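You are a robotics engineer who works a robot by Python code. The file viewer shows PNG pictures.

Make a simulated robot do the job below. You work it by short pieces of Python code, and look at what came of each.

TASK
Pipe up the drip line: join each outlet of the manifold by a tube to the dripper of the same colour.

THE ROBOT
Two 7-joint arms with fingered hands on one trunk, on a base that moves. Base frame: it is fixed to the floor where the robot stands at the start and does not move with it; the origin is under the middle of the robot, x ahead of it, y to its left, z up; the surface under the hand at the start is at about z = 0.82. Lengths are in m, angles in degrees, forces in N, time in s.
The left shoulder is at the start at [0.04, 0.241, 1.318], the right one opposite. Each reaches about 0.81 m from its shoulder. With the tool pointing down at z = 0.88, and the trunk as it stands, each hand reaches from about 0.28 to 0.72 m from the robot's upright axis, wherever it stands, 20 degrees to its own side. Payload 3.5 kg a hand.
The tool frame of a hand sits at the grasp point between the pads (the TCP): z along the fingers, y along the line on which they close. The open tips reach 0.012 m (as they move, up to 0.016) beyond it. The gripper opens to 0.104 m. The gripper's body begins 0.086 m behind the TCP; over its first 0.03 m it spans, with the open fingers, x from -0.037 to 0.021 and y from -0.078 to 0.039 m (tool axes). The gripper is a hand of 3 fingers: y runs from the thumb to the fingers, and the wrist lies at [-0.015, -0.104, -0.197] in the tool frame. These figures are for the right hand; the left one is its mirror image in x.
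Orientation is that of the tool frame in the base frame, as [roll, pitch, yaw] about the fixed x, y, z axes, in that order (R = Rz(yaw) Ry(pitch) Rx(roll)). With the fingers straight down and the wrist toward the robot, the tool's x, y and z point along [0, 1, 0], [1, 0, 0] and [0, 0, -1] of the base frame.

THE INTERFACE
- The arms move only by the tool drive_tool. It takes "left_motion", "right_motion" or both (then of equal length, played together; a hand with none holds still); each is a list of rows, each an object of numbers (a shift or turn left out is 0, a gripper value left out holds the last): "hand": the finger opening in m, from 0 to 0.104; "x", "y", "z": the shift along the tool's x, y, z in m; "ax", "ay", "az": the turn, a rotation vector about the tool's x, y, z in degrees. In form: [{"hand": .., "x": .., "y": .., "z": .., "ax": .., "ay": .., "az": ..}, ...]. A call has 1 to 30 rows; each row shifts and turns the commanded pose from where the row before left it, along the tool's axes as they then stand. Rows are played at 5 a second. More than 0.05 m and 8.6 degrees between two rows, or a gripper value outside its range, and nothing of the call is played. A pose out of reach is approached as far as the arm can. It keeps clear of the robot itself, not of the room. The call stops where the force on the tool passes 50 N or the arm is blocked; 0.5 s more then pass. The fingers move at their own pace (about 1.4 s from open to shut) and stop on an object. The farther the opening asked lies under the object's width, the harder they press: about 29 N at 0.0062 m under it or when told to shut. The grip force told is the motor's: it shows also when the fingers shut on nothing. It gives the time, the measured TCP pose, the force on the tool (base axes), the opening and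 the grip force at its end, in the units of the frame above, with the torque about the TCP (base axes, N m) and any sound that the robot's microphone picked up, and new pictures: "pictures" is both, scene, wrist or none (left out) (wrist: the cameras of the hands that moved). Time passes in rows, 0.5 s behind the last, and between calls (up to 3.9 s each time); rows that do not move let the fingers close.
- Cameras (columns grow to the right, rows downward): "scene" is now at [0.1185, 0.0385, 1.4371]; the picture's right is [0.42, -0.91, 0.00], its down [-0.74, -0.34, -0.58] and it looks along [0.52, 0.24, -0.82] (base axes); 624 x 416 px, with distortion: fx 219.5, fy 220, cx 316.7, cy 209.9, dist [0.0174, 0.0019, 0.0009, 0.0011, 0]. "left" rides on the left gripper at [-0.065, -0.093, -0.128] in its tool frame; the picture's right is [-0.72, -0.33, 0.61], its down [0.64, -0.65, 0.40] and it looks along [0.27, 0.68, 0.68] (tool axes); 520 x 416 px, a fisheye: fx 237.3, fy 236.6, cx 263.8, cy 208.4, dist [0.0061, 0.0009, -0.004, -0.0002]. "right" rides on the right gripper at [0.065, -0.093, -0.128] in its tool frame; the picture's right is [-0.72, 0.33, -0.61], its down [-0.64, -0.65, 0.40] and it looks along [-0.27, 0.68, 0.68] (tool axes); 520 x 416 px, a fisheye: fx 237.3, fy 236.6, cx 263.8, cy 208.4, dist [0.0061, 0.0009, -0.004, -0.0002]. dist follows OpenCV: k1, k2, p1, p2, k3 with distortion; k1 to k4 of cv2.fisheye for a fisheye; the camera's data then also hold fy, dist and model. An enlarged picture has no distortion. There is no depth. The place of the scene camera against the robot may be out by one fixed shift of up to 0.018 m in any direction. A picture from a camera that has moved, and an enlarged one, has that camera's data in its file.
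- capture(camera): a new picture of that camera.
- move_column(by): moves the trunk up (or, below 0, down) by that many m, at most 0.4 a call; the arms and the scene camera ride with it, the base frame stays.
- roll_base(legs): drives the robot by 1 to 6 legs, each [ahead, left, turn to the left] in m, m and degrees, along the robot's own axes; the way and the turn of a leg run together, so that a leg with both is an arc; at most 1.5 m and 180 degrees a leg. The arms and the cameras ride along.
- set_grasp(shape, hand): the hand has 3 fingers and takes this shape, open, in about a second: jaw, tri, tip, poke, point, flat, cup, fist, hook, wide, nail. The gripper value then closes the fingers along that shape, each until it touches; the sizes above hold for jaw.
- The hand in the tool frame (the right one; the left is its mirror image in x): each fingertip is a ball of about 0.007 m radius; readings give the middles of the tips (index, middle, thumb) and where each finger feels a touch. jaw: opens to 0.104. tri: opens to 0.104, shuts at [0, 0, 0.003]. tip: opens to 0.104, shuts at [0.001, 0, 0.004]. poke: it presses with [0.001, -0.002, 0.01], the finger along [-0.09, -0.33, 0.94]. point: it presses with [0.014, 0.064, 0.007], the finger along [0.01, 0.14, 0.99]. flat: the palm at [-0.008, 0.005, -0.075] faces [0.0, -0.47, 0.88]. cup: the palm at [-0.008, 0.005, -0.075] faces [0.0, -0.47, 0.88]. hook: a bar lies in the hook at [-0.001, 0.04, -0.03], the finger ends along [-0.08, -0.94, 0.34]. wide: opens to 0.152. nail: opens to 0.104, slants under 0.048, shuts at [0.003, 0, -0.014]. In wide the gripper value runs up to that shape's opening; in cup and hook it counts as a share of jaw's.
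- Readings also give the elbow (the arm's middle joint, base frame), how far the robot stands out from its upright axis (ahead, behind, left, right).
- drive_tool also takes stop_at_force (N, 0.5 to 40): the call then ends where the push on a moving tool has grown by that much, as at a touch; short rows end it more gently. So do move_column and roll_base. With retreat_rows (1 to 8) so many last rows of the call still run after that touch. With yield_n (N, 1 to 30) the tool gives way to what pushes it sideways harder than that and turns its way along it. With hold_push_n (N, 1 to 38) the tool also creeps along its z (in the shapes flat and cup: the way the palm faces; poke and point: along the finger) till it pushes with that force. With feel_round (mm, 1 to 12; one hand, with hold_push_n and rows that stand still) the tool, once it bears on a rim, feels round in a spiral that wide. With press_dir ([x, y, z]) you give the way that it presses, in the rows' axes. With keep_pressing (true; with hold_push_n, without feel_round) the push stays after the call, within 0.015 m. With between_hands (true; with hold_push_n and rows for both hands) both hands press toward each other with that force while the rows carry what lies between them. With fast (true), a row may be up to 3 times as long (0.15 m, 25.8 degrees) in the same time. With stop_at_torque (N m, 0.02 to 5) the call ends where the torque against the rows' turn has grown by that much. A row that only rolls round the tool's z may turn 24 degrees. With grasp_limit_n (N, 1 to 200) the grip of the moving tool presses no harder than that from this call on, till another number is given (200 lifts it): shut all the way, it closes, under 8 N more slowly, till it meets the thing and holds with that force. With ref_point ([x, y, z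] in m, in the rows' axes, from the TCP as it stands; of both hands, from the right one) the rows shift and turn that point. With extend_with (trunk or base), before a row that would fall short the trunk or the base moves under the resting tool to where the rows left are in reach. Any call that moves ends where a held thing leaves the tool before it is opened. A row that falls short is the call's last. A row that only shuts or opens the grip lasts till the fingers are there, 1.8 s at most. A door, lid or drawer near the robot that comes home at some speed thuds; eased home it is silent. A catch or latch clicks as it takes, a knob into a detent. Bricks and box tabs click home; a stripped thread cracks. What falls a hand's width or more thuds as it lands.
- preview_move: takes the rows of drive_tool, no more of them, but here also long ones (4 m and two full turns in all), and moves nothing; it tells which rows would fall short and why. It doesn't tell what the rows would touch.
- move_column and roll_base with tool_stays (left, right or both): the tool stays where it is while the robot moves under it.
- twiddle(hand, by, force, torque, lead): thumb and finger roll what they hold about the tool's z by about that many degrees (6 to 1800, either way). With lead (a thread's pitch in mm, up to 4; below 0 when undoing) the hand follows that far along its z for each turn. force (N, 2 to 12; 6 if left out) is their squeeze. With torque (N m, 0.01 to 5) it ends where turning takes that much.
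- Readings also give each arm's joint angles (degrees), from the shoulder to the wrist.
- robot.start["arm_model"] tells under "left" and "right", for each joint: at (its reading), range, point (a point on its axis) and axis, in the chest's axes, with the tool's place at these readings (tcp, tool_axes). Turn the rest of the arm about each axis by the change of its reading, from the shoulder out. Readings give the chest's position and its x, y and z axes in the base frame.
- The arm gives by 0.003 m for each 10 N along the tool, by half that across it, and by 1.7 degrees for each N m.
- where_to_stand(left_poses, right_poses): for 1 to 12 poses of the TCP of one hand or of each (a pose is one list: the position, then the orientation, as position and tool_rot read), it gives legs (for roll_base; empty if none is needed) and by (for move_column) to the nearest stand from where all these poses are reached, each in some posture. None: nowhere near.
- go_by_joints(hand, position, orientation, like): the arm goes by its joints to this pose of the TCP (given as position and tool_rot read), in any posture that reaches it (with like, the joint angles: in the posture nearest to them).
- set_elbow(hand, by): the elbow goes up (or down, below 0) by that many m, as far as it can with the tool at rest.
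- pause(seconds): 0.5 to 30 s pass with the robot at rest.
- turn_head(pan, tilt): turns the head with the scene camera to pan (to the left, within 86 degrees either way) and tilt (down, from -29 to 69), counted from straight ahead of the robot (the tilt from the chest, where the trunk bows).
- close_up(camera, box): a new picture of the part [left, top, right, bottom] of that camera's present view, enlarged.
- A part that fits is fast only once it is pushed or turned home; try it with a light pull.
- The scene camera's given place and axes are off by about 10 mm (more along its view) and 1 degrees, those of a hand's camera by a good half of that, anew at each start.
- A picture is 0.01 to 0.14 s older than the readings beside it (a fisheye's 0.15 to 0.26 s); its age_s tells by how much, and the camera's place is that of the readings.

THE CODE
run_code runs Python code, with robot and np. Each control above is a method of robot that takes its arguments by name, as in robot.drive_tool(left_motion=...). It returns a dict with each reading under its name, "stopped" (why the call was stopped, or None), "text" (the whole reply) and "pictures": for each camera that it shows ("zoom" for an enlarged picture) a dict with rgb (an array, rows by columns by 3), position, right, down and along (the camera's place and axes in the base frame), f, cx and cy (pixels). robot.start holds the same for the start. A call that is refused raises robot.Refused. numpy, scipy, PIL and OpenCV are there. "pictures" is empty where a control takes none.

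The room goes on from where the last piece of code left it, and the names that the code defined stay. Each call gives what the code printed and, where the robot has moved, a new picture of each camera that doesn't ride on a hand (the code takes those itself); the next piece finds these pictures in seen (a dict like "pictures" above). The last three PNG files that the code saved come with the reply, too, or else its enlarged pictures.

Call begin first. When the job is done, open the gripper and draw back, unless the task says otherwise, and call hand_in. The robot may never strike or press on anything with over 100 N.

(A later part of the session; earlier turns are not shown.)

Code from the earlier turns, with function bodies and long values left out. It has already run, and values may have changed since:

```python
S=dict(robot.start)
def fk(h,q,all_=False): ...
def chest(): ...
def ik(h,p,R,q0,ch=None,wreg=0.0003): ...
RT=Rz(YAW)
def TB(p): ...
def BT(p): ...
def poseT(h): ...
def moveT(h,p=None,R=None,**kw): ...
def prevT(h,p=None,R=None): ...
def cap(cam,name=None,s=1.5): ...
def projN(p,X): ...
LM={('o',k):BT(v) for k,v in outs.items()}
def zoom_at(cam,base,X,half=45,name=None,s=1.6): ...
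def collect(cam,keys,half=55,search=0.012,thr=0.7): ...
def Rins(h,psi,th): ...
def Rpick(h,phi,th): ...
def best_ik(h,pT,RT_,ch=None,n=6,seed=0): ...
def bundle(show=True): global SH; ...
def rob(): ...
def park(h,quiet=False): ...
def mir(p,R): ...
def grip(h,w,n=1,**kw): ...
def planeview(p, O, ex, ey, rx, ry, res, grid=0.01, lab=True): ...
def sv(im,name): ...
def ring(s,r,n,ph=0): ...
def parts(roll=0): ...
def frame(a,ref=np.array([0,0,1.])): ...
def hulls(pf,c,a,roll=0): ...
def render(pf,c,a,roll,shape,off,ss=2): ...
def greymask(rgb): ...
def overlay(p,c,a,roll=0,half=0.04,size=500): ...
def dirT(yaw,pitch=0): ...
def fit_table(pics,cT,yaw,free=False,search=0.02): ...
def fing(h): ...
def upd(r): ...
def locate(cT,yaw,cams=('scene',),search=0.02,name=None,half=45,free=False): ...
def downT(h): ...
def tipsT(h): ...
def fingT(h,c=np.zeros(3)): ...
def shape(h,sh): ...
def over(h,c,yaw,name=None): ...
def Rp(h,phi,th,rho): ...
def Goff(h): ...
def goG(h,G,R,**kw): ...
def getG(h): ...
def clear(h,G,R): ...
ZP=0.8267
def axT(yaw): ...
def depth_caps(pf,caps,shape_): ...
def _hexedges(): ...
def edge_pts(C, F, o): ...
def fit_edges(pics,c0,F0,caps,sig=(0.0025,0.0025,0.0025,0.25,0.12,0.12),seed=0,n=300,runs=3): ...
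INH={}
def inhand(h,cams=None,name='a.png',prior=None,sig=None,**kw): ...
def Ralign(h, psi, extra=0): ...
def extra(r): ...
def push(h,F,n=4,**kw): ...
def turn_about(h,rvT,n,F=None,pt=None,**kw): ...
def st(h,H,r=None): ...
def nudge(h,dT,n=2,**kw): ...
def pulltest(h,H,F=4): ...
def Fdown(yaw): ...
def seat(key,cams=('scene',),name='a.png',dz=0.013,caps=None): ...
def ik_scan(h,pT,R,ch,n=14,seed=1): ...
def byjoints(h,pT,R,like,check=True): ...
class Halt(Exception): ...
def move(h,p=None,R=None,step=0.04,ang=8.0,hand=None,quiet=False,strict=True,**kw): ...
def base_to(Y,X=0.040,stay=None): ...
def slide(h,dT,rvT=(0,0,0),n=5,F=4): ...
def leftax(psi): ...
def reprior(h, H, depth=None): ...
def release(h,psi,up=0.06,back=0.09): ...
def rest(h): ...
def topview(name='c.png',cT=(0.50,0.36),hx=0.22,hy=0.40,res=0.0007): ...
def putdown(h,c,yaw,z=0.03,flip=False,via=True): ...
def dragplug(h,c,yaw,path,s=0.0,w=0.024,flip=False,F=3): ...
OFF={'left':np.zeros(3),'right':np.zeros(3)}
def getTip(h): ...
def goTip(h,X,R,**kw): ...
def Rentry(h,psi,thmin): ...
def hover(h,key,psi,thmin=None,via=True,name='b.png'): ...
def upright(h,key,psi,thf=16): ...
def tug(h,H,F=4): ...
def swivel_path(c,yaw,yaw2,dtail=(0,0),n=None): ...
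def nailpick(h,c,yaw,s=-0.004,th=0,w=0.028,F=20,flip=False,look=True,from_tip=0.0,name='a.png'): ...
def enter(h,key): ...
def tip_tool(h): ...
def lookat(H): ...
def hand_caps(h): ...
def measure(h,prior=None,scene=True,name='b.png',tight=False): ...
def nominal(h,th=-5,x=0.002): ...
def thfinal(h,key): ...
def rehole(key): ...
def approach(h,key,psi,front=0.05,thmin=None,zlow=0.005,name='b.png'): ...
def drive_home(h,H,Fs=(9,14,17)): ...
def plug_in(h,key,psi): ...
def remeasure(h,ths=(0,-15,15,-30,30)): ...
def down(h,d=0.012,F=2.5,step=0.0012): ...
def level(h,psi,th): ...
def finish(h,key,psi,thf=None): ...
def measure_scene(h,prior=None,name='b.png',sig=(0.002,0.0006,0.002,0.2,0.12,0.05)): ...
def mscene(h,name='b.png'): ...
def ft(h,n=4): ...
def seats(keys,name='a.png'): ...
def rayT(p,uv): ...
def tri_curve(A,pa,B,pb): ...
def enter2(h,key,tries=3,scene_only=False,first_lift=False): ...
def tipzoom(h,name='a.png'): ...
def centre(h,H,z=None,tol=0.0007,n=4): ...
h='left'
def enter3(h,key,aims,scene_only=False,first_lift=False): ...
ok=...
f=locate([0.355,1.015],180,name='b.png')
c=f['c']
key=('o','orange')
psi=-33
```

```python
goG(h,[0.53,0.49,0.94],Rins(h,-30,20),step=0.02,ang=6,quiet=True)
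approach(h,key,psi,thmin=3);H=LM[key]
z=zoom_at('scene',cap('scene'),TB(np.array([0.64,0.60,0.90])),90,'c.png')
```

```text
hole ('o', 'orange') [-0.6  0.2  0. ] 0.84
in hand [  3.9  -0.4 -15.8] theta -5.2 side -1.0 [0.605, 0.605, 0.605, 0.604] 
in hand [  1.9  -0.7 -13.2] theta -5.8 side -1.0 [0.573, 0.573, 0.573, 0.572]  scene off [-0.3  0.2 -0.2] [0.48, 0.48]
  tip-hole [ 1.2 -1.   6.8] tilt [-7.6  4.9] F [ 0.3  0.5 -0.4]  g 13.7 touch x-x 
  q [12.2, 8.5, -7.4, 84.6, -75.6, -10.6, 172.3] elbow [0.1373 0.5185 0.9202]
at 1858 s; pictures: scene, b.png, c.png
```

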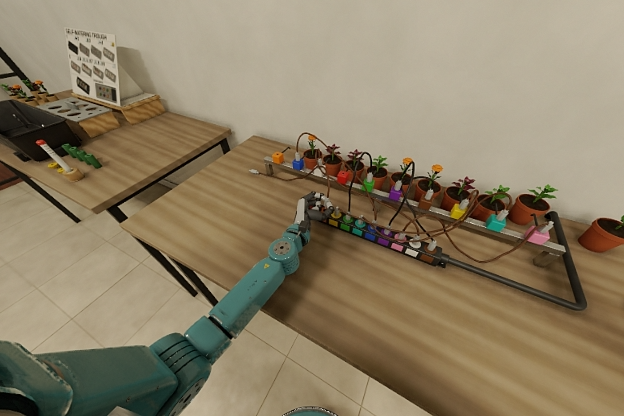

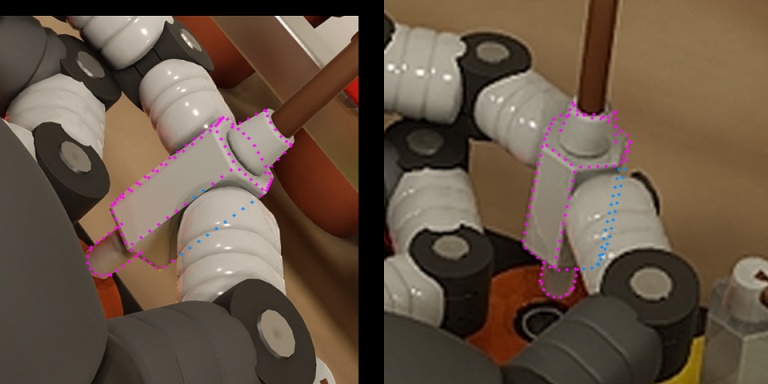

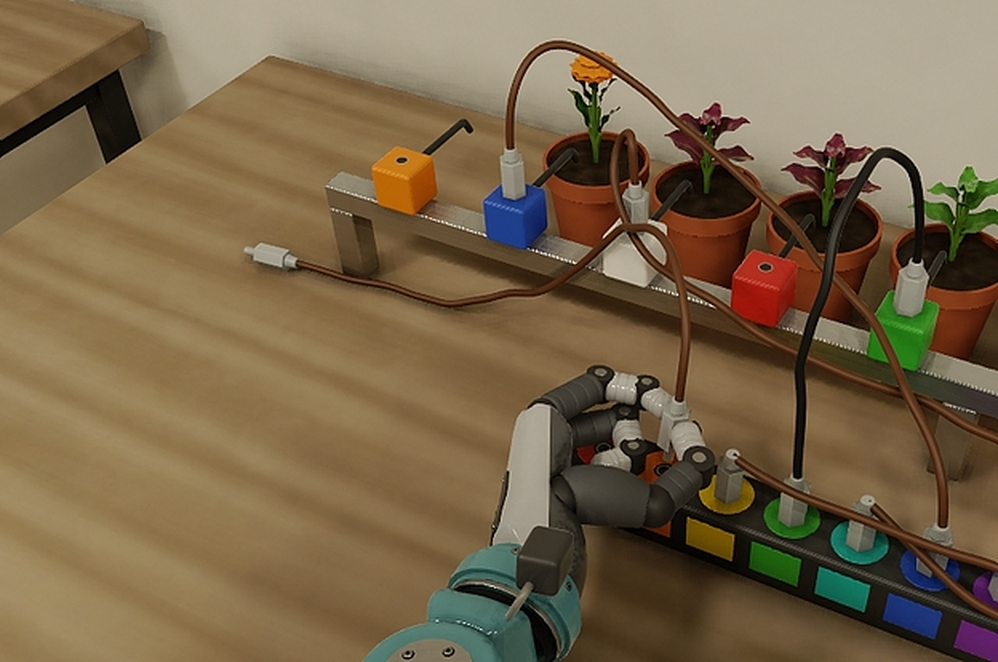

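```python
ok=enter3(h,key,[(0,0),(0,0),(1,0)]);print(ok)
if ok: ok=finish(h,key,psi,thf=19)
f=seat(key,('scene',))
```

```text
tip-hole [ 0.  -0.3  2.9] tilt [-7.6  4.9] F [-0.3  0.3  0.5]  g 14.1 touch x-x 
  tip-hole [-0.2  0.9 -5.2] tilt [-7.5  5. ] F [0.4 1.  2.3]  g 13.8 touch x-x 
in hand [  1.3  -1.2 -13. ] theta -0.2 side 2.1 [0.597, 0.58, 0.58, 0.58]  scene off [0.2 0.7 0.5] [0.416, 0.415]
  tip-hole [ 2.9  0.6 -4.2] tilt [-1.   4.6] F [0.4 1.  2.3]  g 13.8 touch x-x 
True
  tip-hole [ 0.9  1.7 -5.3] tilt [-4.8  6.9] F [1.5 0.7 3.4]  lever mm [ 10. -11.] g 14.2 touch x-x 
  tip-hole [ 3.7 -2.6 -6.1] tilt [-0.  0.] F [ 2.4 -0.7  4.1]  lever mm [1. 1.] g 14.3 touch x-x 
  tip-hole [ 4.3 -2.1 -6.5] tilt [0.2 0.2] F [2.6 0.8 7.6]  lever mm [4. 0.] g 25.3 touch x-x 
  tip-hole [ 5.  -0.5 -7.1] tilt [0.3 0.3] F [ 3.2  0.2 13.4]  lever mm [4. 0.] g 24.9 touch x-x 
  tip-hole [ 6.5 -0.4 -8.3] tilt [0.3 0.3] F [ 1.8  0.8 16.4]  lever mm [2. 2.] g 24.6 touch x-x 
  tip-hole [ 4.4 -0.3 -8.4] tilt [0.4 0.2] F [ 3.3  0.6 15.1]  lever mm [1. 2.] g 24.7 touch x-x 
  tip-hole [ 4.8  0.1 -8.8] tilt [0.4 0.2] F [ 1.  -0.3 16.3]  lever mm [5. 0.] g 25.2 touch x-x 
  tip-hole [ 5.7 -0.7 -8.8] tilt [0.3 0.2] F [-1.8  0.6 15.6]  lever mm [ 6. -0.] g 24.8 touch x-x 
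  tip-hole [ 5.8 -0.6 -8.7] tilt [0.3 0.2] F [ 2.6  2.1 15.5]  lever mm [-1. -1.] g 25.0 touch x-x 
  tip-hole [ 5.7 -0.6 -8.9] tilt [0.3 0.2] F [ 0.   0.2 16.2]  lever mm [ 3. -0.] g 25.6 touch x-x 
no snap
('o', 'orange') centre-hole [ 1.6 -1.4 17.4] gap 5.4 tilt [-6.7  1.3] vertex 9 [0.364, 0.347, 0.338]
at 1876 s; pictures: scene, b.png, a.png
```

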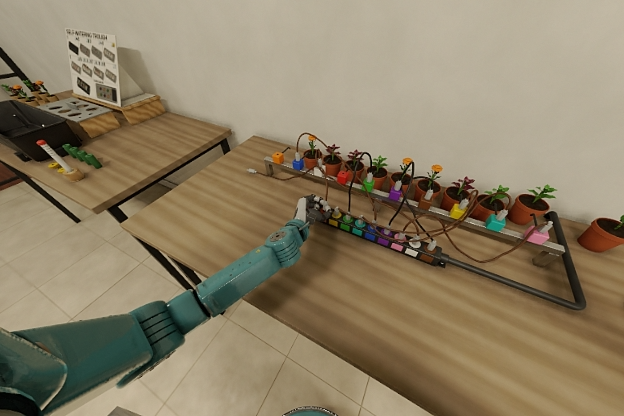

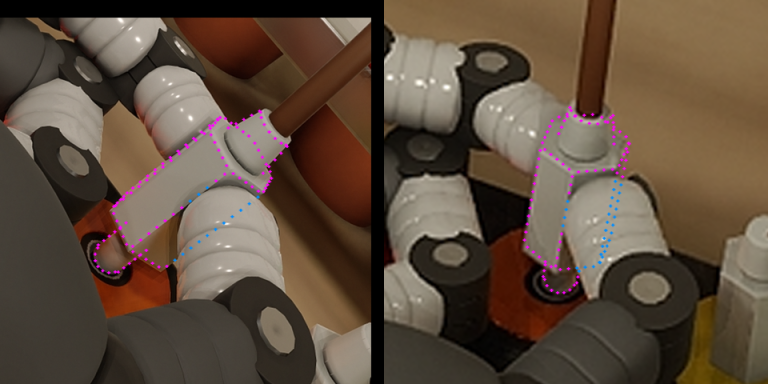

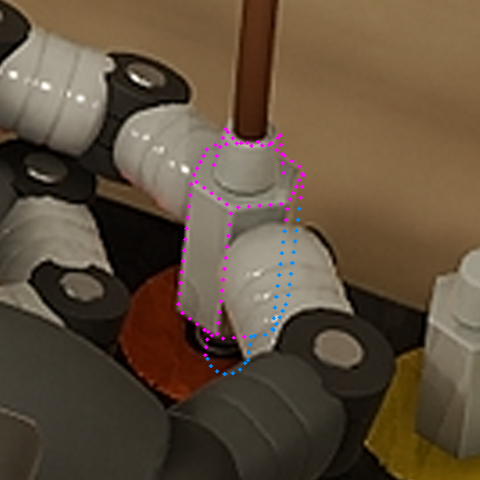

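```python
r=push(h,6,3)
r=slide(h,[-0.0035,0.0005,0],n=3,F=6);st(h,H,r)
ok=False
for F in(12,17,20):
    r=push(h,F,5);st(h,H,r)
    if 'snap' in r['text']: ok=True;r=push(h,13,3);break
print(ok);f=seat(key,('scene',))
```

```text
tip-hole [ 2.7 -0.5 -8.3] tilt [0.2 0.3] F [ 4.  -0.8  6.2]  lever mm [-5. -7.] g 25.1 touch x-x 
  tip-hole [ 2.  -0.9 -9.3] tilt [0.4 0.4] F [ 3.8  0.5 11.8]  lever mm [-1. -3.] g 25.6 touch x-x 
  tip-hole [  2.4  -2.4 -13.2] tilt [0.7 0.3] F [ 2.6  0.9 17.7]  lever mm [2. 2.] g 24.7 touch xxx 
   >> heard: snap
True
('o', 'orange') centre-hole [ 0.4 -0.9 10.4] gap -1.6 tilt [-0.7 -0.6] vertex 13 [0.408, 0.407, 0.393]
at 1882 s; pictures: scene, a.png
```

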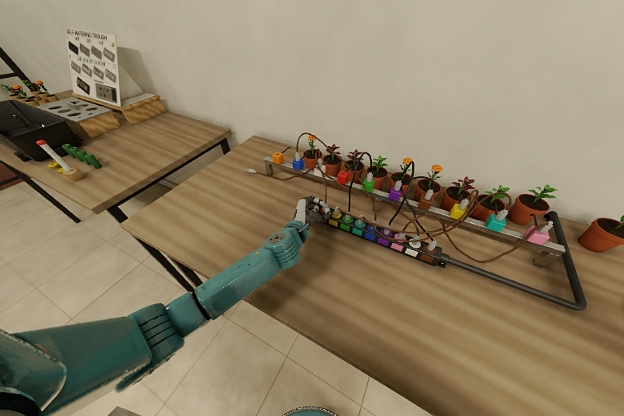

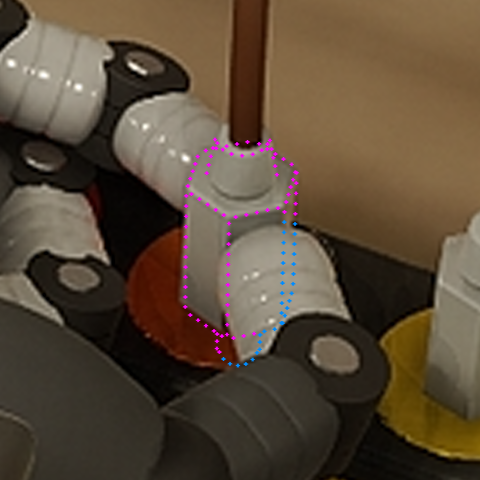

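```python
release(h,psi);rest(h);seats([key,('o','yellow')])
base_to(0.55,0.06);lookat(np.array([0.68,0.75,0]))
z=zoom_at('scene',cap('scene'),TB(np.array([0.67,0.70,0.88])),95,'b.png')
topview('c.png',(0.62,0.75),0.2,0.30,0.0007);print(S[h+'_joint angles'])
```

```text
left: p=[0.3422, 0.6528, 1.0984] rpy=[-179.8, 25.2, 126.8] F=[0.0, -0.4, 0.3] w=0.0325 g=0.0 q=[33.0, 82.6, -9.8, 131.0, 68.5, -72.6, 77.9]
('o', 'orange') centre-hole [-0.2 -0.2 11.3] gap -0.7 tilt [-0.7  2.7] vertex 17 [0.514, 0.522, 0.506]
('o', 'yellow') centre-hole [-0.3 -0.3 11.3] gap -0.7 tilt [-1.9  4.3] vertex 18 [0.466, 0.476, 0.461]
base (array([0.0614, 0.5508, 1.2169]), np.float64(-0.14343993343017303))
[32.7, 82.9, -9.7, 131.2, 68.5, -72.3, 78.1]
at 1894 s; pictures: scene, a.png, b.png, c.png
```

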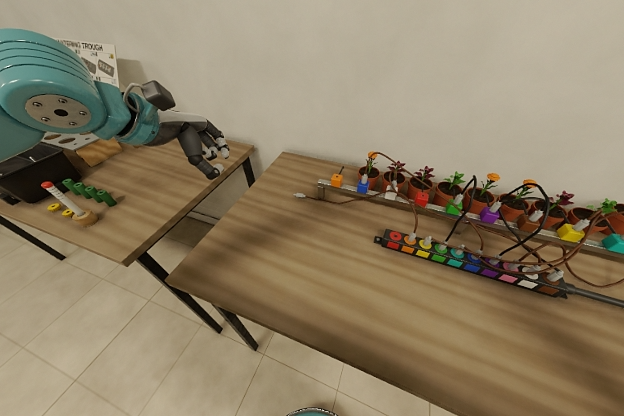

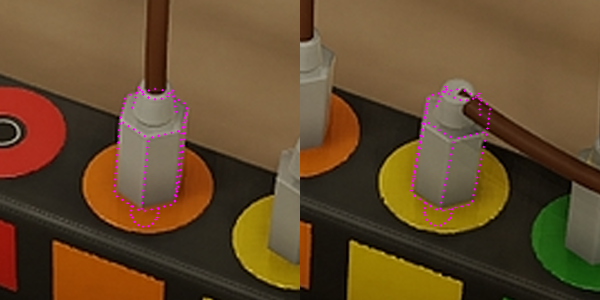

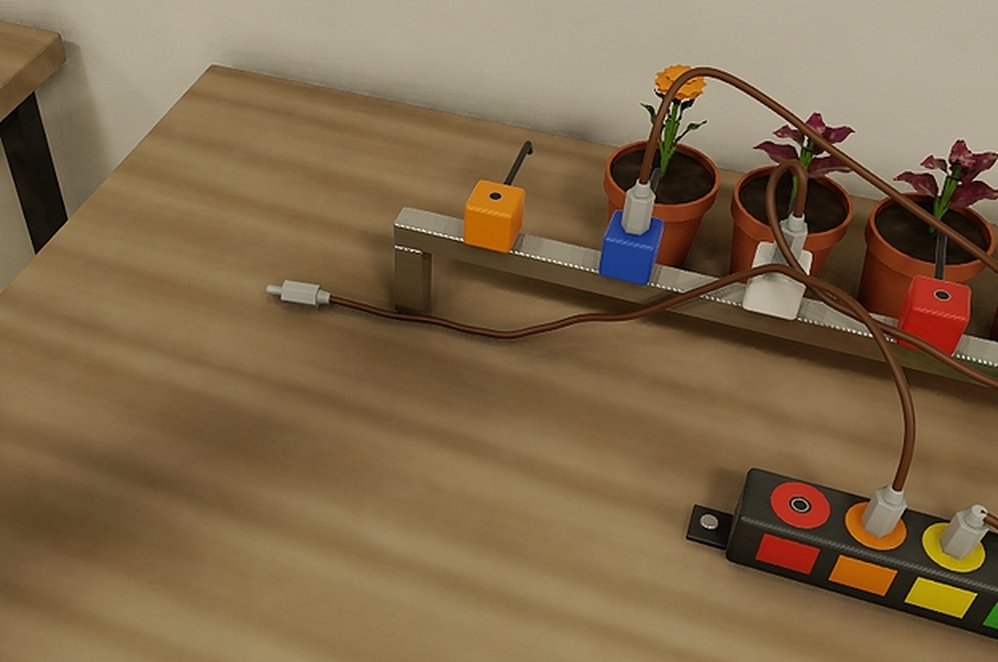

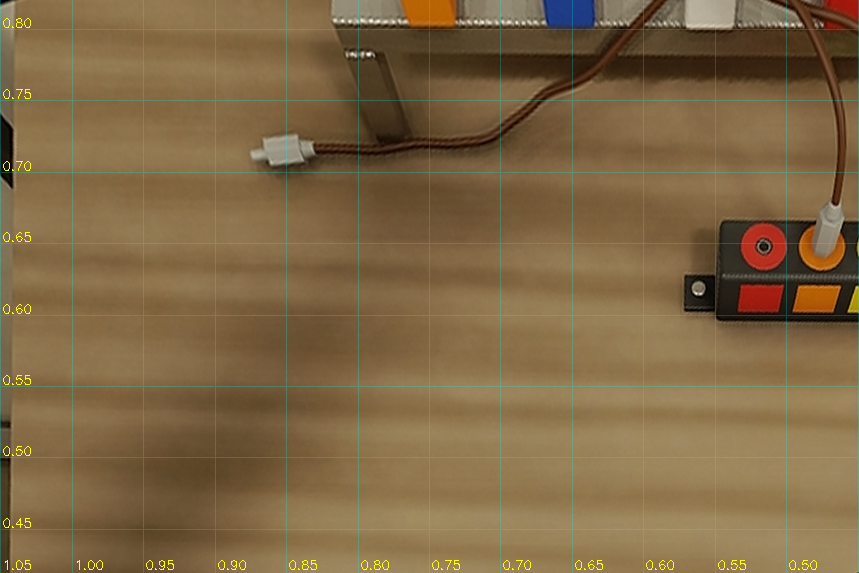

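```python
key=('d','orange');psi=-25
f=locate([0.715,0.852],95);rehole(key)
c=f['c'];t=prevT(h,np.array([c[0],c[1],ZP-0.012]),Rpick(h,f['yaw'],0))['text'];print(t[:150])
if t.startswith('every'):
    nailpick(h,f['c'],f['yaw'],s=-0.0055,F=14)
    goG(h,getG(h)+[-0.08,-0.015,0.02],poseT(h)[1],step=0.015,quiet=True)
    goG(h,[0.61,0.81,0.97],Rins(h,-55,40),step=0.02,ang=6)
    base_to(0.485,0.06);lookat(LM[key]);rehole(key)
    measure(h,prior=nominal(h),scene=False,name=None)
    z=zoom_at('scene',cap('scene'),TB(np.array([0.66,0.66,0.92])),85,'c.png')
```

```text
plug [0.7141 0.8506 0.8267] yaw 96.5 score 0.69
hole ('d', 'orange') [-1.5  0.8  0. ] 0.94
every row is in reach
left fingertips at the last pose, as now bent (base frame): [[0.546, 0.987, 0.828], [0.516, 0.989, 0.861], [0.5, 0.972, 0.829]]
plug [0.7139 0.8512 0.8267] yaw 97.5 score 0.79
  w 0.0276 g 0.0 F [0.8, 0.3, -0.2] | idx [21.1, -1.7, 1.9] None | mid  None | th [-20.5, -8.4, 2.7] None
  w 0.0084 g 13.7 F [-0.1, -0.3, -0.1] | idx [9.6, -0.0, -0.9] [6.6, -1.4, -0.3] | mid  None | th [-14.0, -1.6, -0.1] [-8.8, -1.7, -1.5]
left: p=[0.4363, 0.9134, 0.9585] rpy=[-179.7, 50.3, 136.9] F=[-1.1, -0.1, -0.9] w=0.0083 g=13.8 q=[26.3, 39.4, -18.0, 106.9, 29.0, -52.6, 81.7]
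base (array([0.0602, 0.4865, 1.2164]), np.float64(-0.14343993343017303))
hole ('d', 'orange') [-0.4  0.2  0. ] 0.91
in hand [  3.3  -0.7 -15. ] theta -2.5 side 3.4 [0.596, 0.596, 0.596, 0.596]
at 1916 s; pictures: scene, a.png, c.png
```

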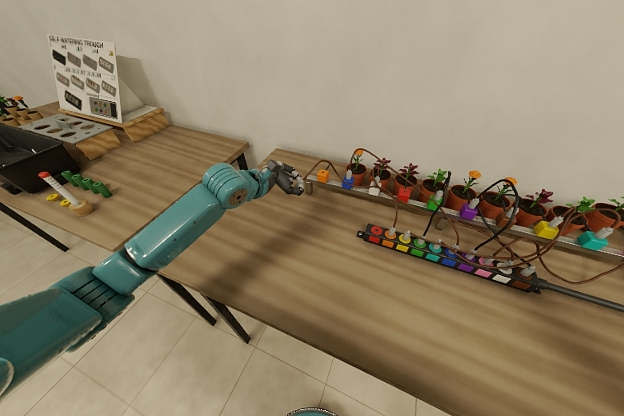

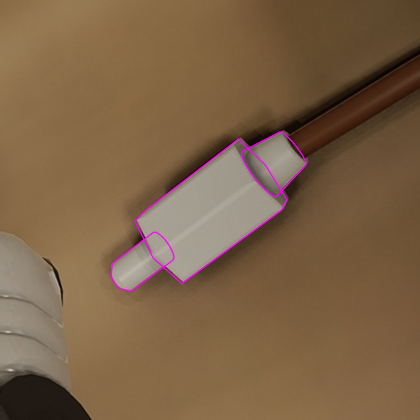

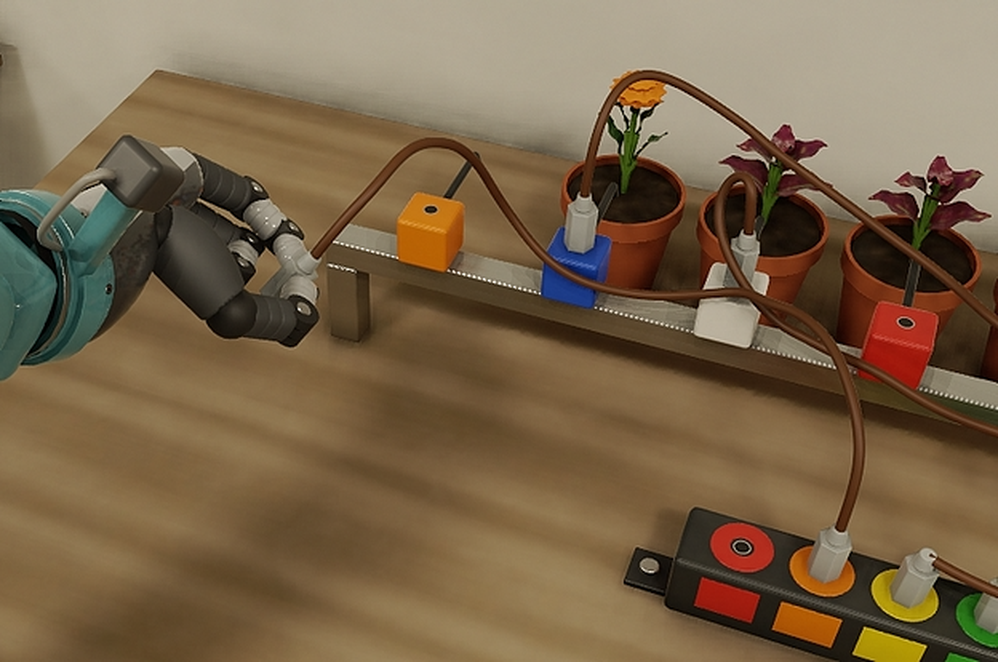

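```python
H=LM[key]
goG(h,[0.64,0.77,1.0],Rins(h,-30,15),step=0.02,ang=6,quiet=True)
approach(h,key,psi,front=0.035,thmin=2);H=LM[key]
z=zoom_at('scene',cap('scene'),TB(np.array([0.68,0.66,0.93])),75,'c.png')
```

```text
hole ('d', 'orange') [-0.2  0.   0. ] 0.92
in hand [  3.5  -1.3 -14.2] theta -5.4 side -1.4 [0.585, 0.585, 0.584, 0.584] 
in hand [  3.3  -1.  -14.3] theta -4.4 side 1.8 [0.491, 0.49, 0.489, 0.468]  scene off [0.  0.2 0.2] [0.459, 0.458]
  tip-hole [ 0.6 -0.3  6.5] tilt [-4.4  5.8] F [-0.3  0.3  0.1]  g 14.0 touch x-x 
  q [35.5, -0.9, -2.3, 63.6, -78.3, -14.9, 165.8] elbow [0.2515 0.7163 0.9637]
at 1925 s; pictures: scene, b.png, c.png
```

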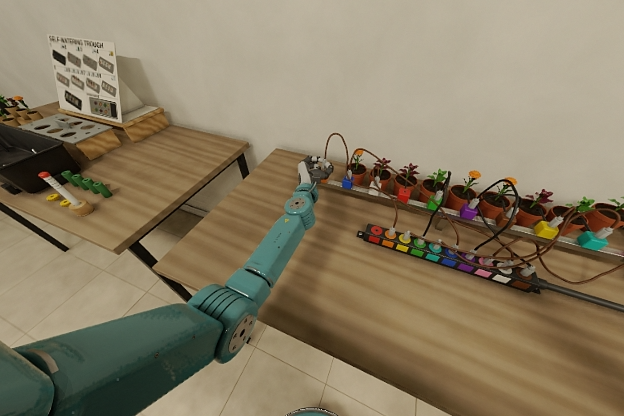

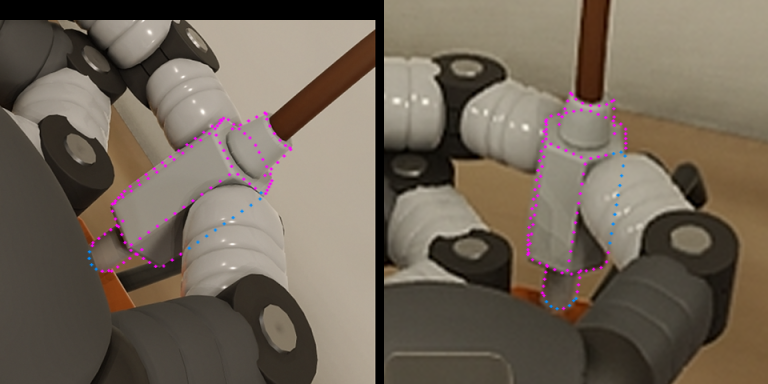

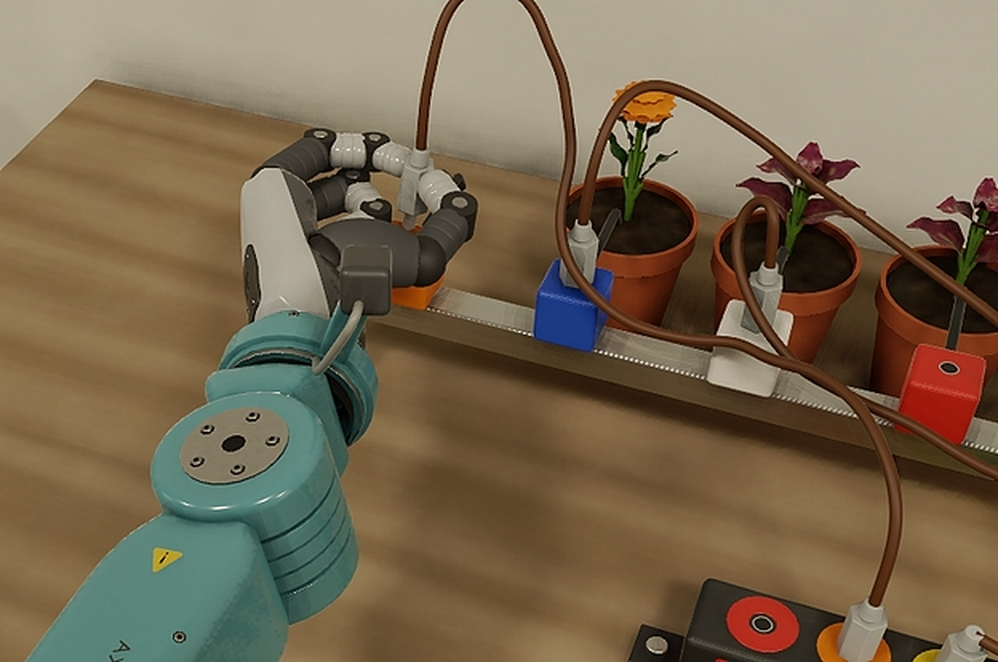

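```python
ok=enter3(h,key,[(0,0),(-0.8,0.5),(1,0)]);print(ok)
if ok: ok=finish(h,key,psi,thf=14)
f=seat(key,('scene',))
```

```text
tip-hole [-0.1 -0.4  3.4] tilt [-4.4  5.9] F [-0.  -0.2 -1. ]  g 14.0 touch x-x 
  tip-hole [ 1.3  1.6 -3.4] tilt [-4.7  5.8] F [-0.4 -0.4  3.9]  lever mm [ 2. -3.] g 13.9 touch x-x 
in hand [  6.4  -2.2 -11.7] theta -5.1 side 1.1 [0.464, 0.464, 0.464, 0.422]  scene off [0.1 1.8 1. ] [0.479, 0.478]
  tip-hole [ 2.7  1.1 -5.6] tilt [-5.7  5.5] F [-0.4 -0.4  3.9]  lever mm [ 1. -2.] g 13.9 touch x-x 
True
  tip-hole [ 1.2  0.5 -7.5] tilt [-7.3  6.4] F [0.3 0.8 1.9]  g 13.9 touch x-x 
   >> left hand out of reach, approached as far as the arm can: row 3 (row 3: the arm would meet the robot's body; short by 0.0 m and 0.0 degrees)
  tip-hole [ 5.7 -3.1 -8.1] tilt [-0.  0.] F [0.9 0.6 3.7]  lever mm [-6.  0.] g 13.9 touch x-x 
   >> left hand out of reach, approached as far as the arm can: row 1 (row 1: the arm would meet the robot's body; short by 0.0 m and 1.0 degrees)
  tip-hole [  5.   -1.4 -11.3] tilt [0.1 0.1] F [0.8 2.  8.8]  lever mm [ 1. -4.] g 25.3 touch x-x 
  tip-hole [  3.6  -2.3 -14.6] tilt [0.3 0. ] F [-0.2  0.6 14.1]  lever mm [ 3. -3.] g 24.9 touch x-x 
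  tip-hole [  4.3  -0.5 -14.7] tilt [0.1 0.5] F [-3.8  1.9 20. ]  lever mm [-2.  5.] g 25.1 touch xxx 
  tip-hole [  5.   -1.5 -15.5] tilt [0.  0.3] F [ 1.7  2.5 13. ]  lever mm [-10.   2.] g 24.9 touch xxx 
  tip-hole [  5.7  -0.5 -13.8] tilt [0.  0.6] F [-4.7  0.8 19.6]  lever mm [-5.  9.] g 25.0 touch xxx 
  tip-hole [  5.9  -0.6 -13.8] tilt [-0.   0.5] F [-6.6  2.6 15.4]  lever mm [3. 4.] g 25.1 touch xxx 
  tip-hole [  5.3  -1.  -13.7] tilt [-0.   0.4] F [-1.5  3.3 13.9]  lever mm [-8.  5.] g 24.8 touch xxx 
  tip-hole [  5.5  -0.7 -13.8] tilt [0.  0.6] F [-4.   2.9 18.3]  lever mm [-6.  5.] g 25.1 touch xxx 
no snap
('d', 'orange') centre-hole [ 1.  -0.7 13.7] gap 1.7 tilt [-1.8  2. ] vertex 23 [0.438, 0.457, 0.45]
at 1943 s; pictures: scene, b.png, a.png
```

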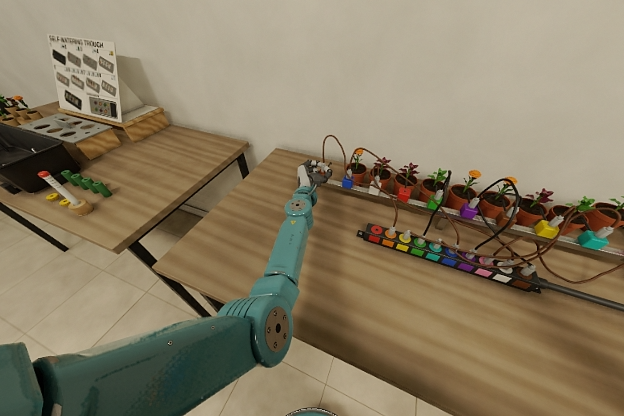

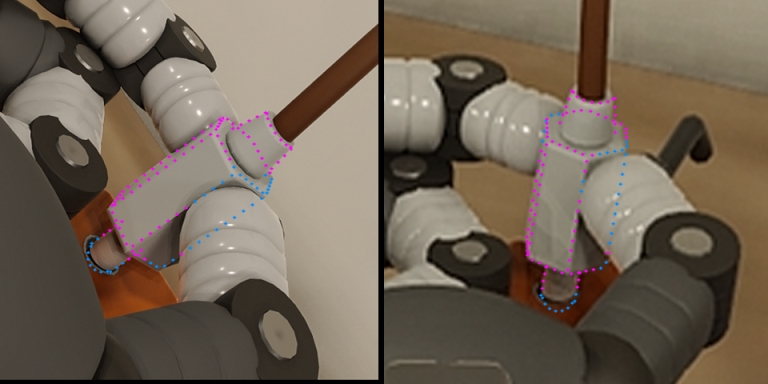

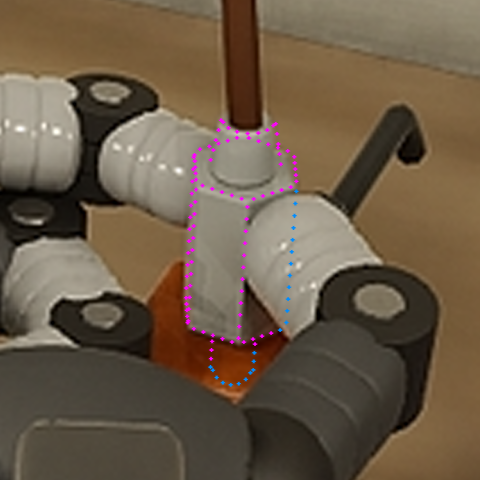

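```python
r=push(h,3,4);st(h,H,r)
p,R=poseT(h);print('theta',np.degrees(np.arcsin(-R[2,2])),'rise',np.degrees(np.arcsin(R[2,1])),S[h+'_joint angles'],BT(S[h+'_elbow']),rob())
for th in(18,22):
    R2=Rins(h,psi,th);pT=getG(h)-R2@Goff(h);print(th,prevT(h,pT,R2)['text'][:160]);print(best_ik(h,pT,R2,n=5))
```

```text
tip-hole [  4.5  -2.1 -12.8] tilt [-0.2 -0.1] F [ 1.1  0.5 -3.3]  g 25.2 touch x-x 
theta 5.0005379702845065 rise 1.4227792737134182 [39.7, -18.9, 31.4, 63.8, -114.6, 5.4, 169.2] [0.2584 0.6436 0.9836] (array([0.0612, 0.4856, 1.2148]), np.float64(-0.1523658230535041))
18 left hand would fall short: row 1, 2 (row 1: the arm would meet the robot's body; short by 0.002 m and 7.0 degrees; another posture of the arm reaches the last 
[(10.46479668773469, array([ 49.,  25., -50.,  71., 154.,  46., -22.]), array([0.28, 0.83, 1.01])), (1.0000434029373935, array([ 42., -22.,  32.,  71., -14., -19.,  58.]), array([0.26, 0.63, 0.99])), (18.251220832217726, array([ 36.,  -5.,   3.,  71., -32., -27., 105.]), array([0.25, 0.7 , 0.96]))]
22 left hand would fall short: row 1, 2, 3 (row 1: the arm would meet the robot's body; short by 0.001 m and 6.0 degrees; another posture of the arm reaches the la
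[(4.865140340401808, array([ 49.,  25., -49.,  72., 159.,  48., -30.]), array([0.29, 0.83, 1.02])), (1.000071824970373, array([ 42., -22.,  31.,  72., -20., -23.,  62.]), array([0.27, 0.63, 0.99])), (21.458986633257588, array([ 37.,  -2.,  -2.,  72., -29., -34., 106.]), array([0.26, 0.72, 0.97]))]
at 1945 s; pictures: scene
```

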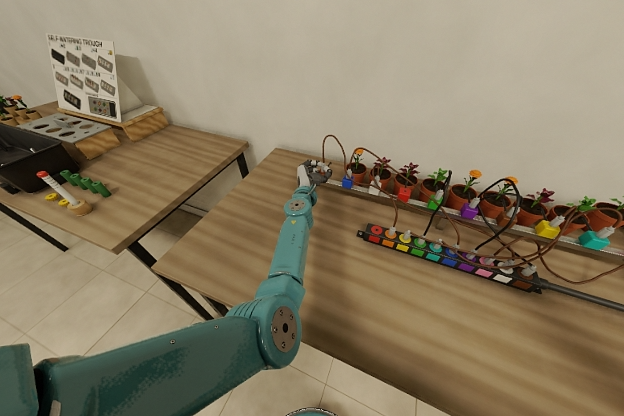

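```python
r=push(h,2,4);st(h,H,r)
r=upd(robot.set_elbow(hand=h,by=-0.025));extra(r);st(h,H);print(S[h+'_joint angles'],BT(S[h+'_elbow']))
R2=Rins(h,psi,20);pT=getG(h)-R2@Goff(h);print(prevT(h,pT,R2)['text'][:200])
```

```text
tip-hole [  5.1  -1.  -14.6] tilt [0.1 0.1] F [-1.9  0.3  5.9]  lever mm [9. 1.] g 25.4 touch xxx 
   >> left hand out of reach, approached as far as the arm can: row 1
  tip-hole [  5.1  -0.9 -14.6] tilt [0.1 0.1] F [-1.9  0.4  6.6]  lever mm [ 3. -3.] g 25.0 touch xxx 
[39.1, -17.1, 28.1, 62.8, -111.5, 3.4, 168.9] [0.2562 0.6499 0.9773]
left hand would fall short: row 1, 2 (row 1: the arm would meet the robot's body; short by 0.002 m and 7.0 degrees; another posture of the arm reaches the last pose; with extend_with the robot looks f
at 1946 s; pictures: scene
```

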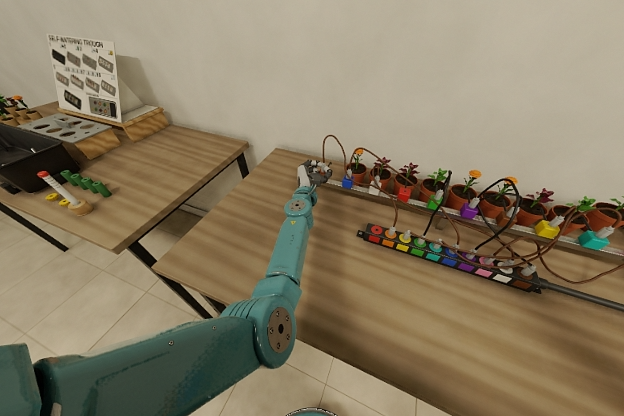

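```python
r=grip(h,0.034,3,grasp_limit_n=200);extra(r)
p,R=poseT(h);r=moveT(h,p-0.012*axT(psi)+[0,0,0.006],R,step=0.006,stop_at_force=6,strict=False)
p,R=poseT(h);r=moveT(h,p+[-0.07,0.06,0.04],R,step=0.012,stop_at_force=6,strict=False)
f=seat(key,('scene',));print(BT(S[h+'_elbow']))
```

```text
left: p=[0.5846, 0.8617, 0.9389] rpy=[162.2, 84.8, 149.0] F=[1.5, 0.9, 2.7] w=0.0341 g=0.1 q=[39.4, -18.9, 31.3, 64.1, -113.9, 5.5, 168.5]
   >> left hand out of reach, approached as far as the arm can: row 2 (row 2: the arm would meet the robot's body; short by 0.005 m and 0.0 degrees)
left: p=[0.5844, 0.862, 0.9388] rpy=[162.2, 84.8, 149.0] F=[1.3, 1.5, 3.0] w=0.0341 g=0.1 q=[39.4, -18.8, 31.3, 64.1, -114.0, 5.6, 168.5]
   >> left hand out of reach, approached as far as the arm can: row 1 (row 1: the arm would meet the robot's body; short by 0.011 m and 0.0 degrees)
('d', 'orange') centre-hole [ 0.1  0.  14.4] gap 2.4 tilt [-0.4 -0.2] vertex 26 [0.498, 0.519, 0.513]
[0.2572 0.6444 0.9795]
at 1950 s; pictures: scene, a.png
```

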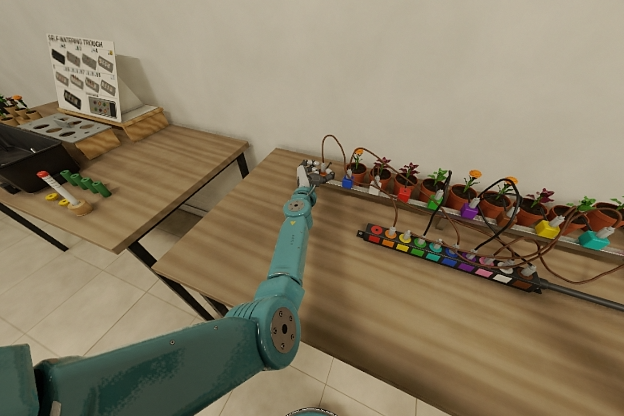

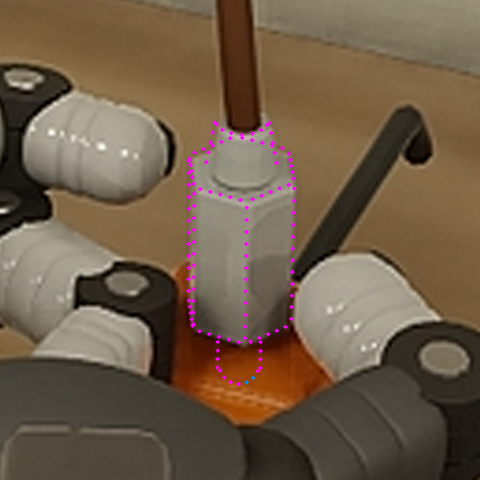

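```python
r=upd(robot.move_column(by=0.01));extra(r);print(getG(h)-H,S[h+'_wrist_force'],S[h+'_touch'],rob())
r=upd(robot.roll_base(legs=[[-0.10,0.0,0.0]],stop_at_force=5));extra(r);print(getG(h)-H,S[h+'_wrist_force'],rob(),S[h+'_joint angles'])
```

```text
Traceback (most recent call last):
  File "code210", line 1, in <module>
    r=upd(robot.move_column(by=0.01));extra(r);print(getG(h)-H,S[h+'_wrist_force'],S[h+'_touch'],rob())
                                                                                   ~^^^^^^^^^^^^
KeyError: 'left_touch'
at 1951 s; pictures: scene
```

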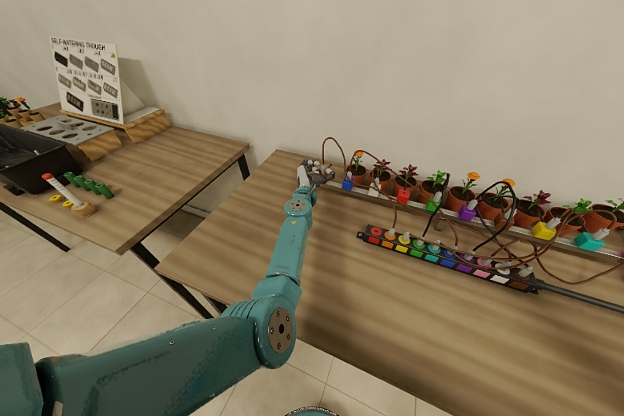

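```python
print(getG(h)-H,S[h+'_wrist_force'],rob())
r=upd(robot.roll_base(legs=[[-0.12,0.0,0.0]],stop_at_force=5));extra(r);print(getG(h)-H,S[h+'_wrist_force'],rob(),S[h+'_joint angles'])
f=seat(key,('scene',))
```

```text
[0.0006 0.0013 0.0242] [-0.7, -0.1, 0.3] (array([0.0586, 0.4861, 1.2245]), np.float64(-0.1449054066185731))
[-0.1205  0.0034  0.0259] [0.2, 0.0, 0.4] (array([-0.0636,  0.4861,  1.2229]), np.float64(-0.14609007037180888)) [38.5, -17.3, 28.5, 63.3, -116.3, 3.8, 173.5]
('d', 'orange') centre-hole [ 0.2  0.3 13.8] gap 1.8 tilt [0.1 1. ] vertex 26 [0.472, 0.491, 0.487]
at 1954 s; pictures: scene, a.png
```

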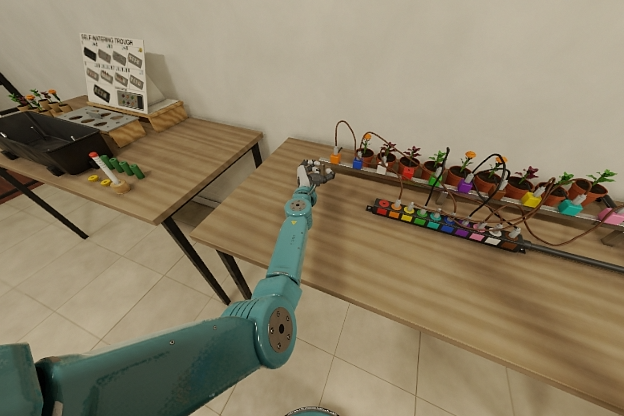

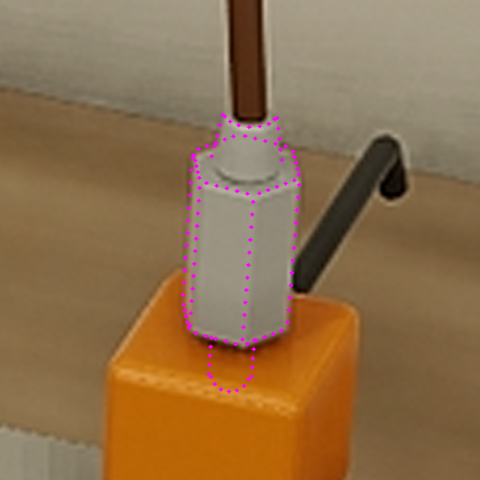

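```python
psi=-33;R=Rins(h,psi,25);pT=np.array([0.52,0.77,1.02])
o=best_ik(h,pT,R,n=6);print(o)
q,e_,a_=ik(h,TB(pT),RT@R,np.array([25,20,-20,95,-20,-45,110.]));q0=np.array(S[h+'_joint angles']);c,C=chest()
P_=np.array([BT(c+C@fk(h,q0+(q-q0)*t)[0]) for t in np.linspace(0,1,11)]);print(q.round(0),P_.round(2))
if P_[:,0].max()<0.65 and P_[:,2].min()>0.89: byjoints(h,pT,R,q)
```

```text
[(1.0000000000000036, array([ 33., -22.,  31., 110.,   3., -59.,  39.]), array([0.11, 0.63, 0.98])), (33.631007669368614, array([ 25.,  32., -15., 110.,   2., -56., 110.]), array([0.07, 0.88, 0.98]))]
[ 25.  31. -13. 110.   2. -56. 108.] [[0.63 0.72 0.95]
 [0.62 0.78 0.99]
 [0.61 0.83 1.02]
 [0.6  0.86 1.05]
 [0.59 0.88 1.07]
 [0.58 0.89 1.09]
 [0.57 0.88 1.09]
 [0.57 0.87 1.09]
 [0.56 0.84 1.07]
 [0.54 0.81 1.05]
 [0.52 0.77 1.02]]
ik [ 25.  31. -13. 110.   2. -56. 108.] 0.0 path min [0.52 0.72 0.95] max [0.63 0.89 1.09]
left: p=[0.3486, 0.8612, 1.0192] rpy=[-179.9, 65.4, 159.3] F=[0.4, -0.5, -0.1] w=0.0341 g=0.1 q=[35.8, 48.8, -36.5, 110.2, 0.4, -55.6, 134.4]
at 1958 s; pictures: scene
```

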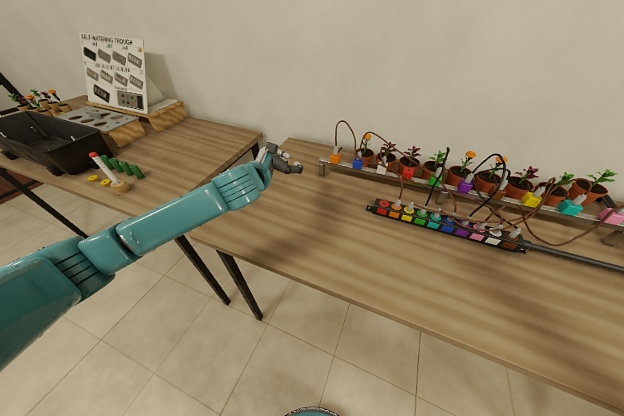

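```python
base_to(0.485,0.06);lookat(H)
f=seat(key,('scene',),name=None);G=np.array([H[0],H[1],H[2]+0.0205])
goG(h,G-0.05*axT(psi)+[0,0,0.012],R,step=0.015,quiet=True,stop_at_force=3)
goG(h,G-0.02*axT(psi)+[0,0,0.002],R,step=0.008,quiet=True,stop_at_force=3)
r=goG(h,G,R,step=0.004,quiet=True,stop_at_force=2);upd(robot.pause(seconds=0.5))
fingT(h,G) if h+'_touch' in S else print((getG(h)-G)*1000,S[h+'_wrist_force']);print(S[h+'_joint angles'])
z=zoom_at('scene',cap('scene'),TB(G),52,'a.png');z=zoom_at(h,cap(h),TB(G),60,'b.png',1.2)
```

```text
base (array([0.0582, 0.4863, 1.2233]), np.float64(-0.1449054066185731))
('d', 'orange') centre-hole [ 0.2 -0.1 14.2] gap 2.2 tilt [-0.9  0. ] vertex 26 [0.524, 0.544, 0.539]
[ 1.8922 -1.045   0.7212] [-0.6, 0.0, -0.4]
[46.1, 25.5, -41.5, 72.6, -12.5, -39.0, 134.5]
at 1969 s; pictures: scene, a.png, b.png
```

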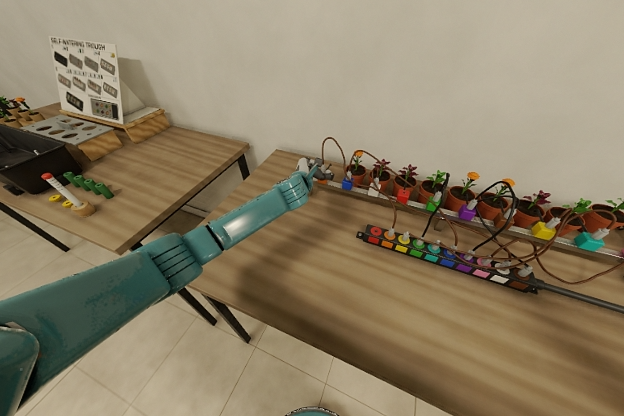

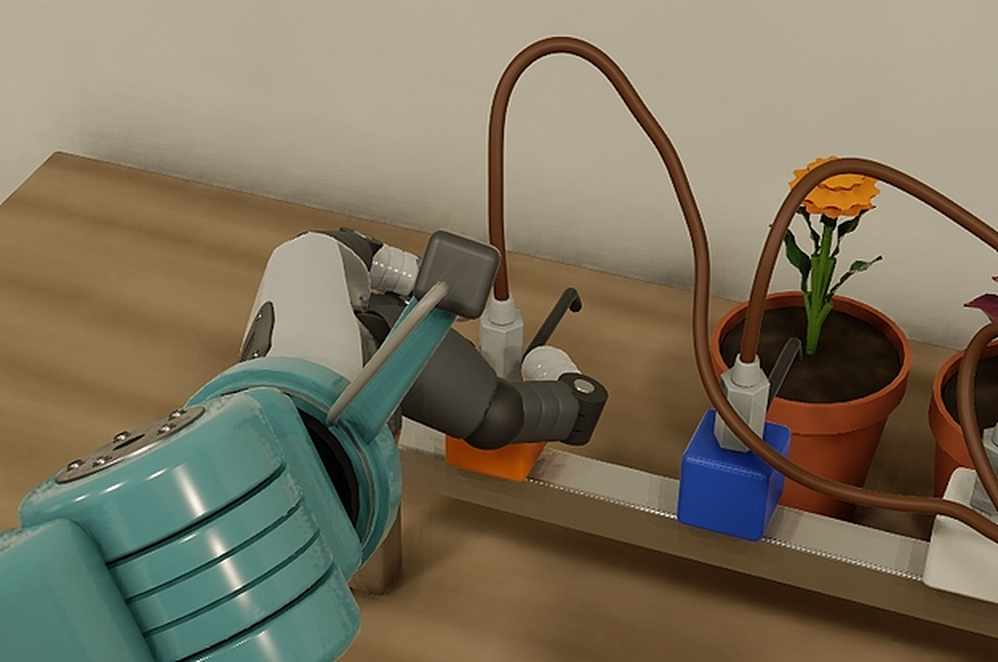

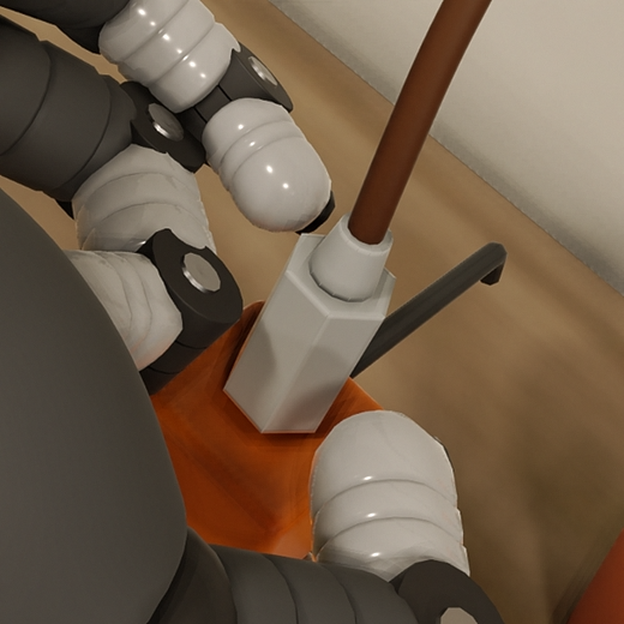

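```python
e=G-getG(h);e[2]=0;nudge(h,e*0.8,3);print((getG(h)-G)*1000)
r=grip(h,0.0,4,grasp_limit_n=6);fingT(h,G)
r=grip(h,0.0,2,grasp_limit_n=25);fingT(h,G)
p,R=poseT(h);ct=R.T@(H+[0,0,0.014]-p);a=R.T@np.array([0,0,-1.]);b=np.array([0,1.,0]);b-=a*(a@b);b/=np.linalg.norm(b);INH[h]=(ct,np.array([a,b,np.cross(a,b)]).T);OFF[h]=np.zeros(3)
ok=False
for F in(6,11,15,18):
    r=push(h,F,5);st(h,H,r)
    if 'snap' in r['text']: ok=True;r=push(h,13,3);break
print(ok)
```

```text
[-1.958   0.0801 -0.8788]
  w 0.0134 g 5.7 F [0.6, 1.8, 0.1] | idx [7.8, 11.8, 0.2] [6.4, 6.6, -2.6] | mid  None | th [-7.5, -9.8, 1.1] [-4.2, -4.6, 1.4]
  w 0.0111 g 24.2 F [0.8, 2.4, 0.6] | idx [9.4, 11.2, 0.8] [8.3, 5.3, -4.5] | mid  None | th [-7.8, -7.7, 0.0] [-0.3, -5.9, -3.8]
  tip-hole [-2.6  0.2 -8.2] tilt [0.  0.1] F [1.2 3.  5.5]  lever mm [ 3. -5.] g 25.4 touch x-x 
   >> heard: snap
True
at 1976 s; pictures: scene
```

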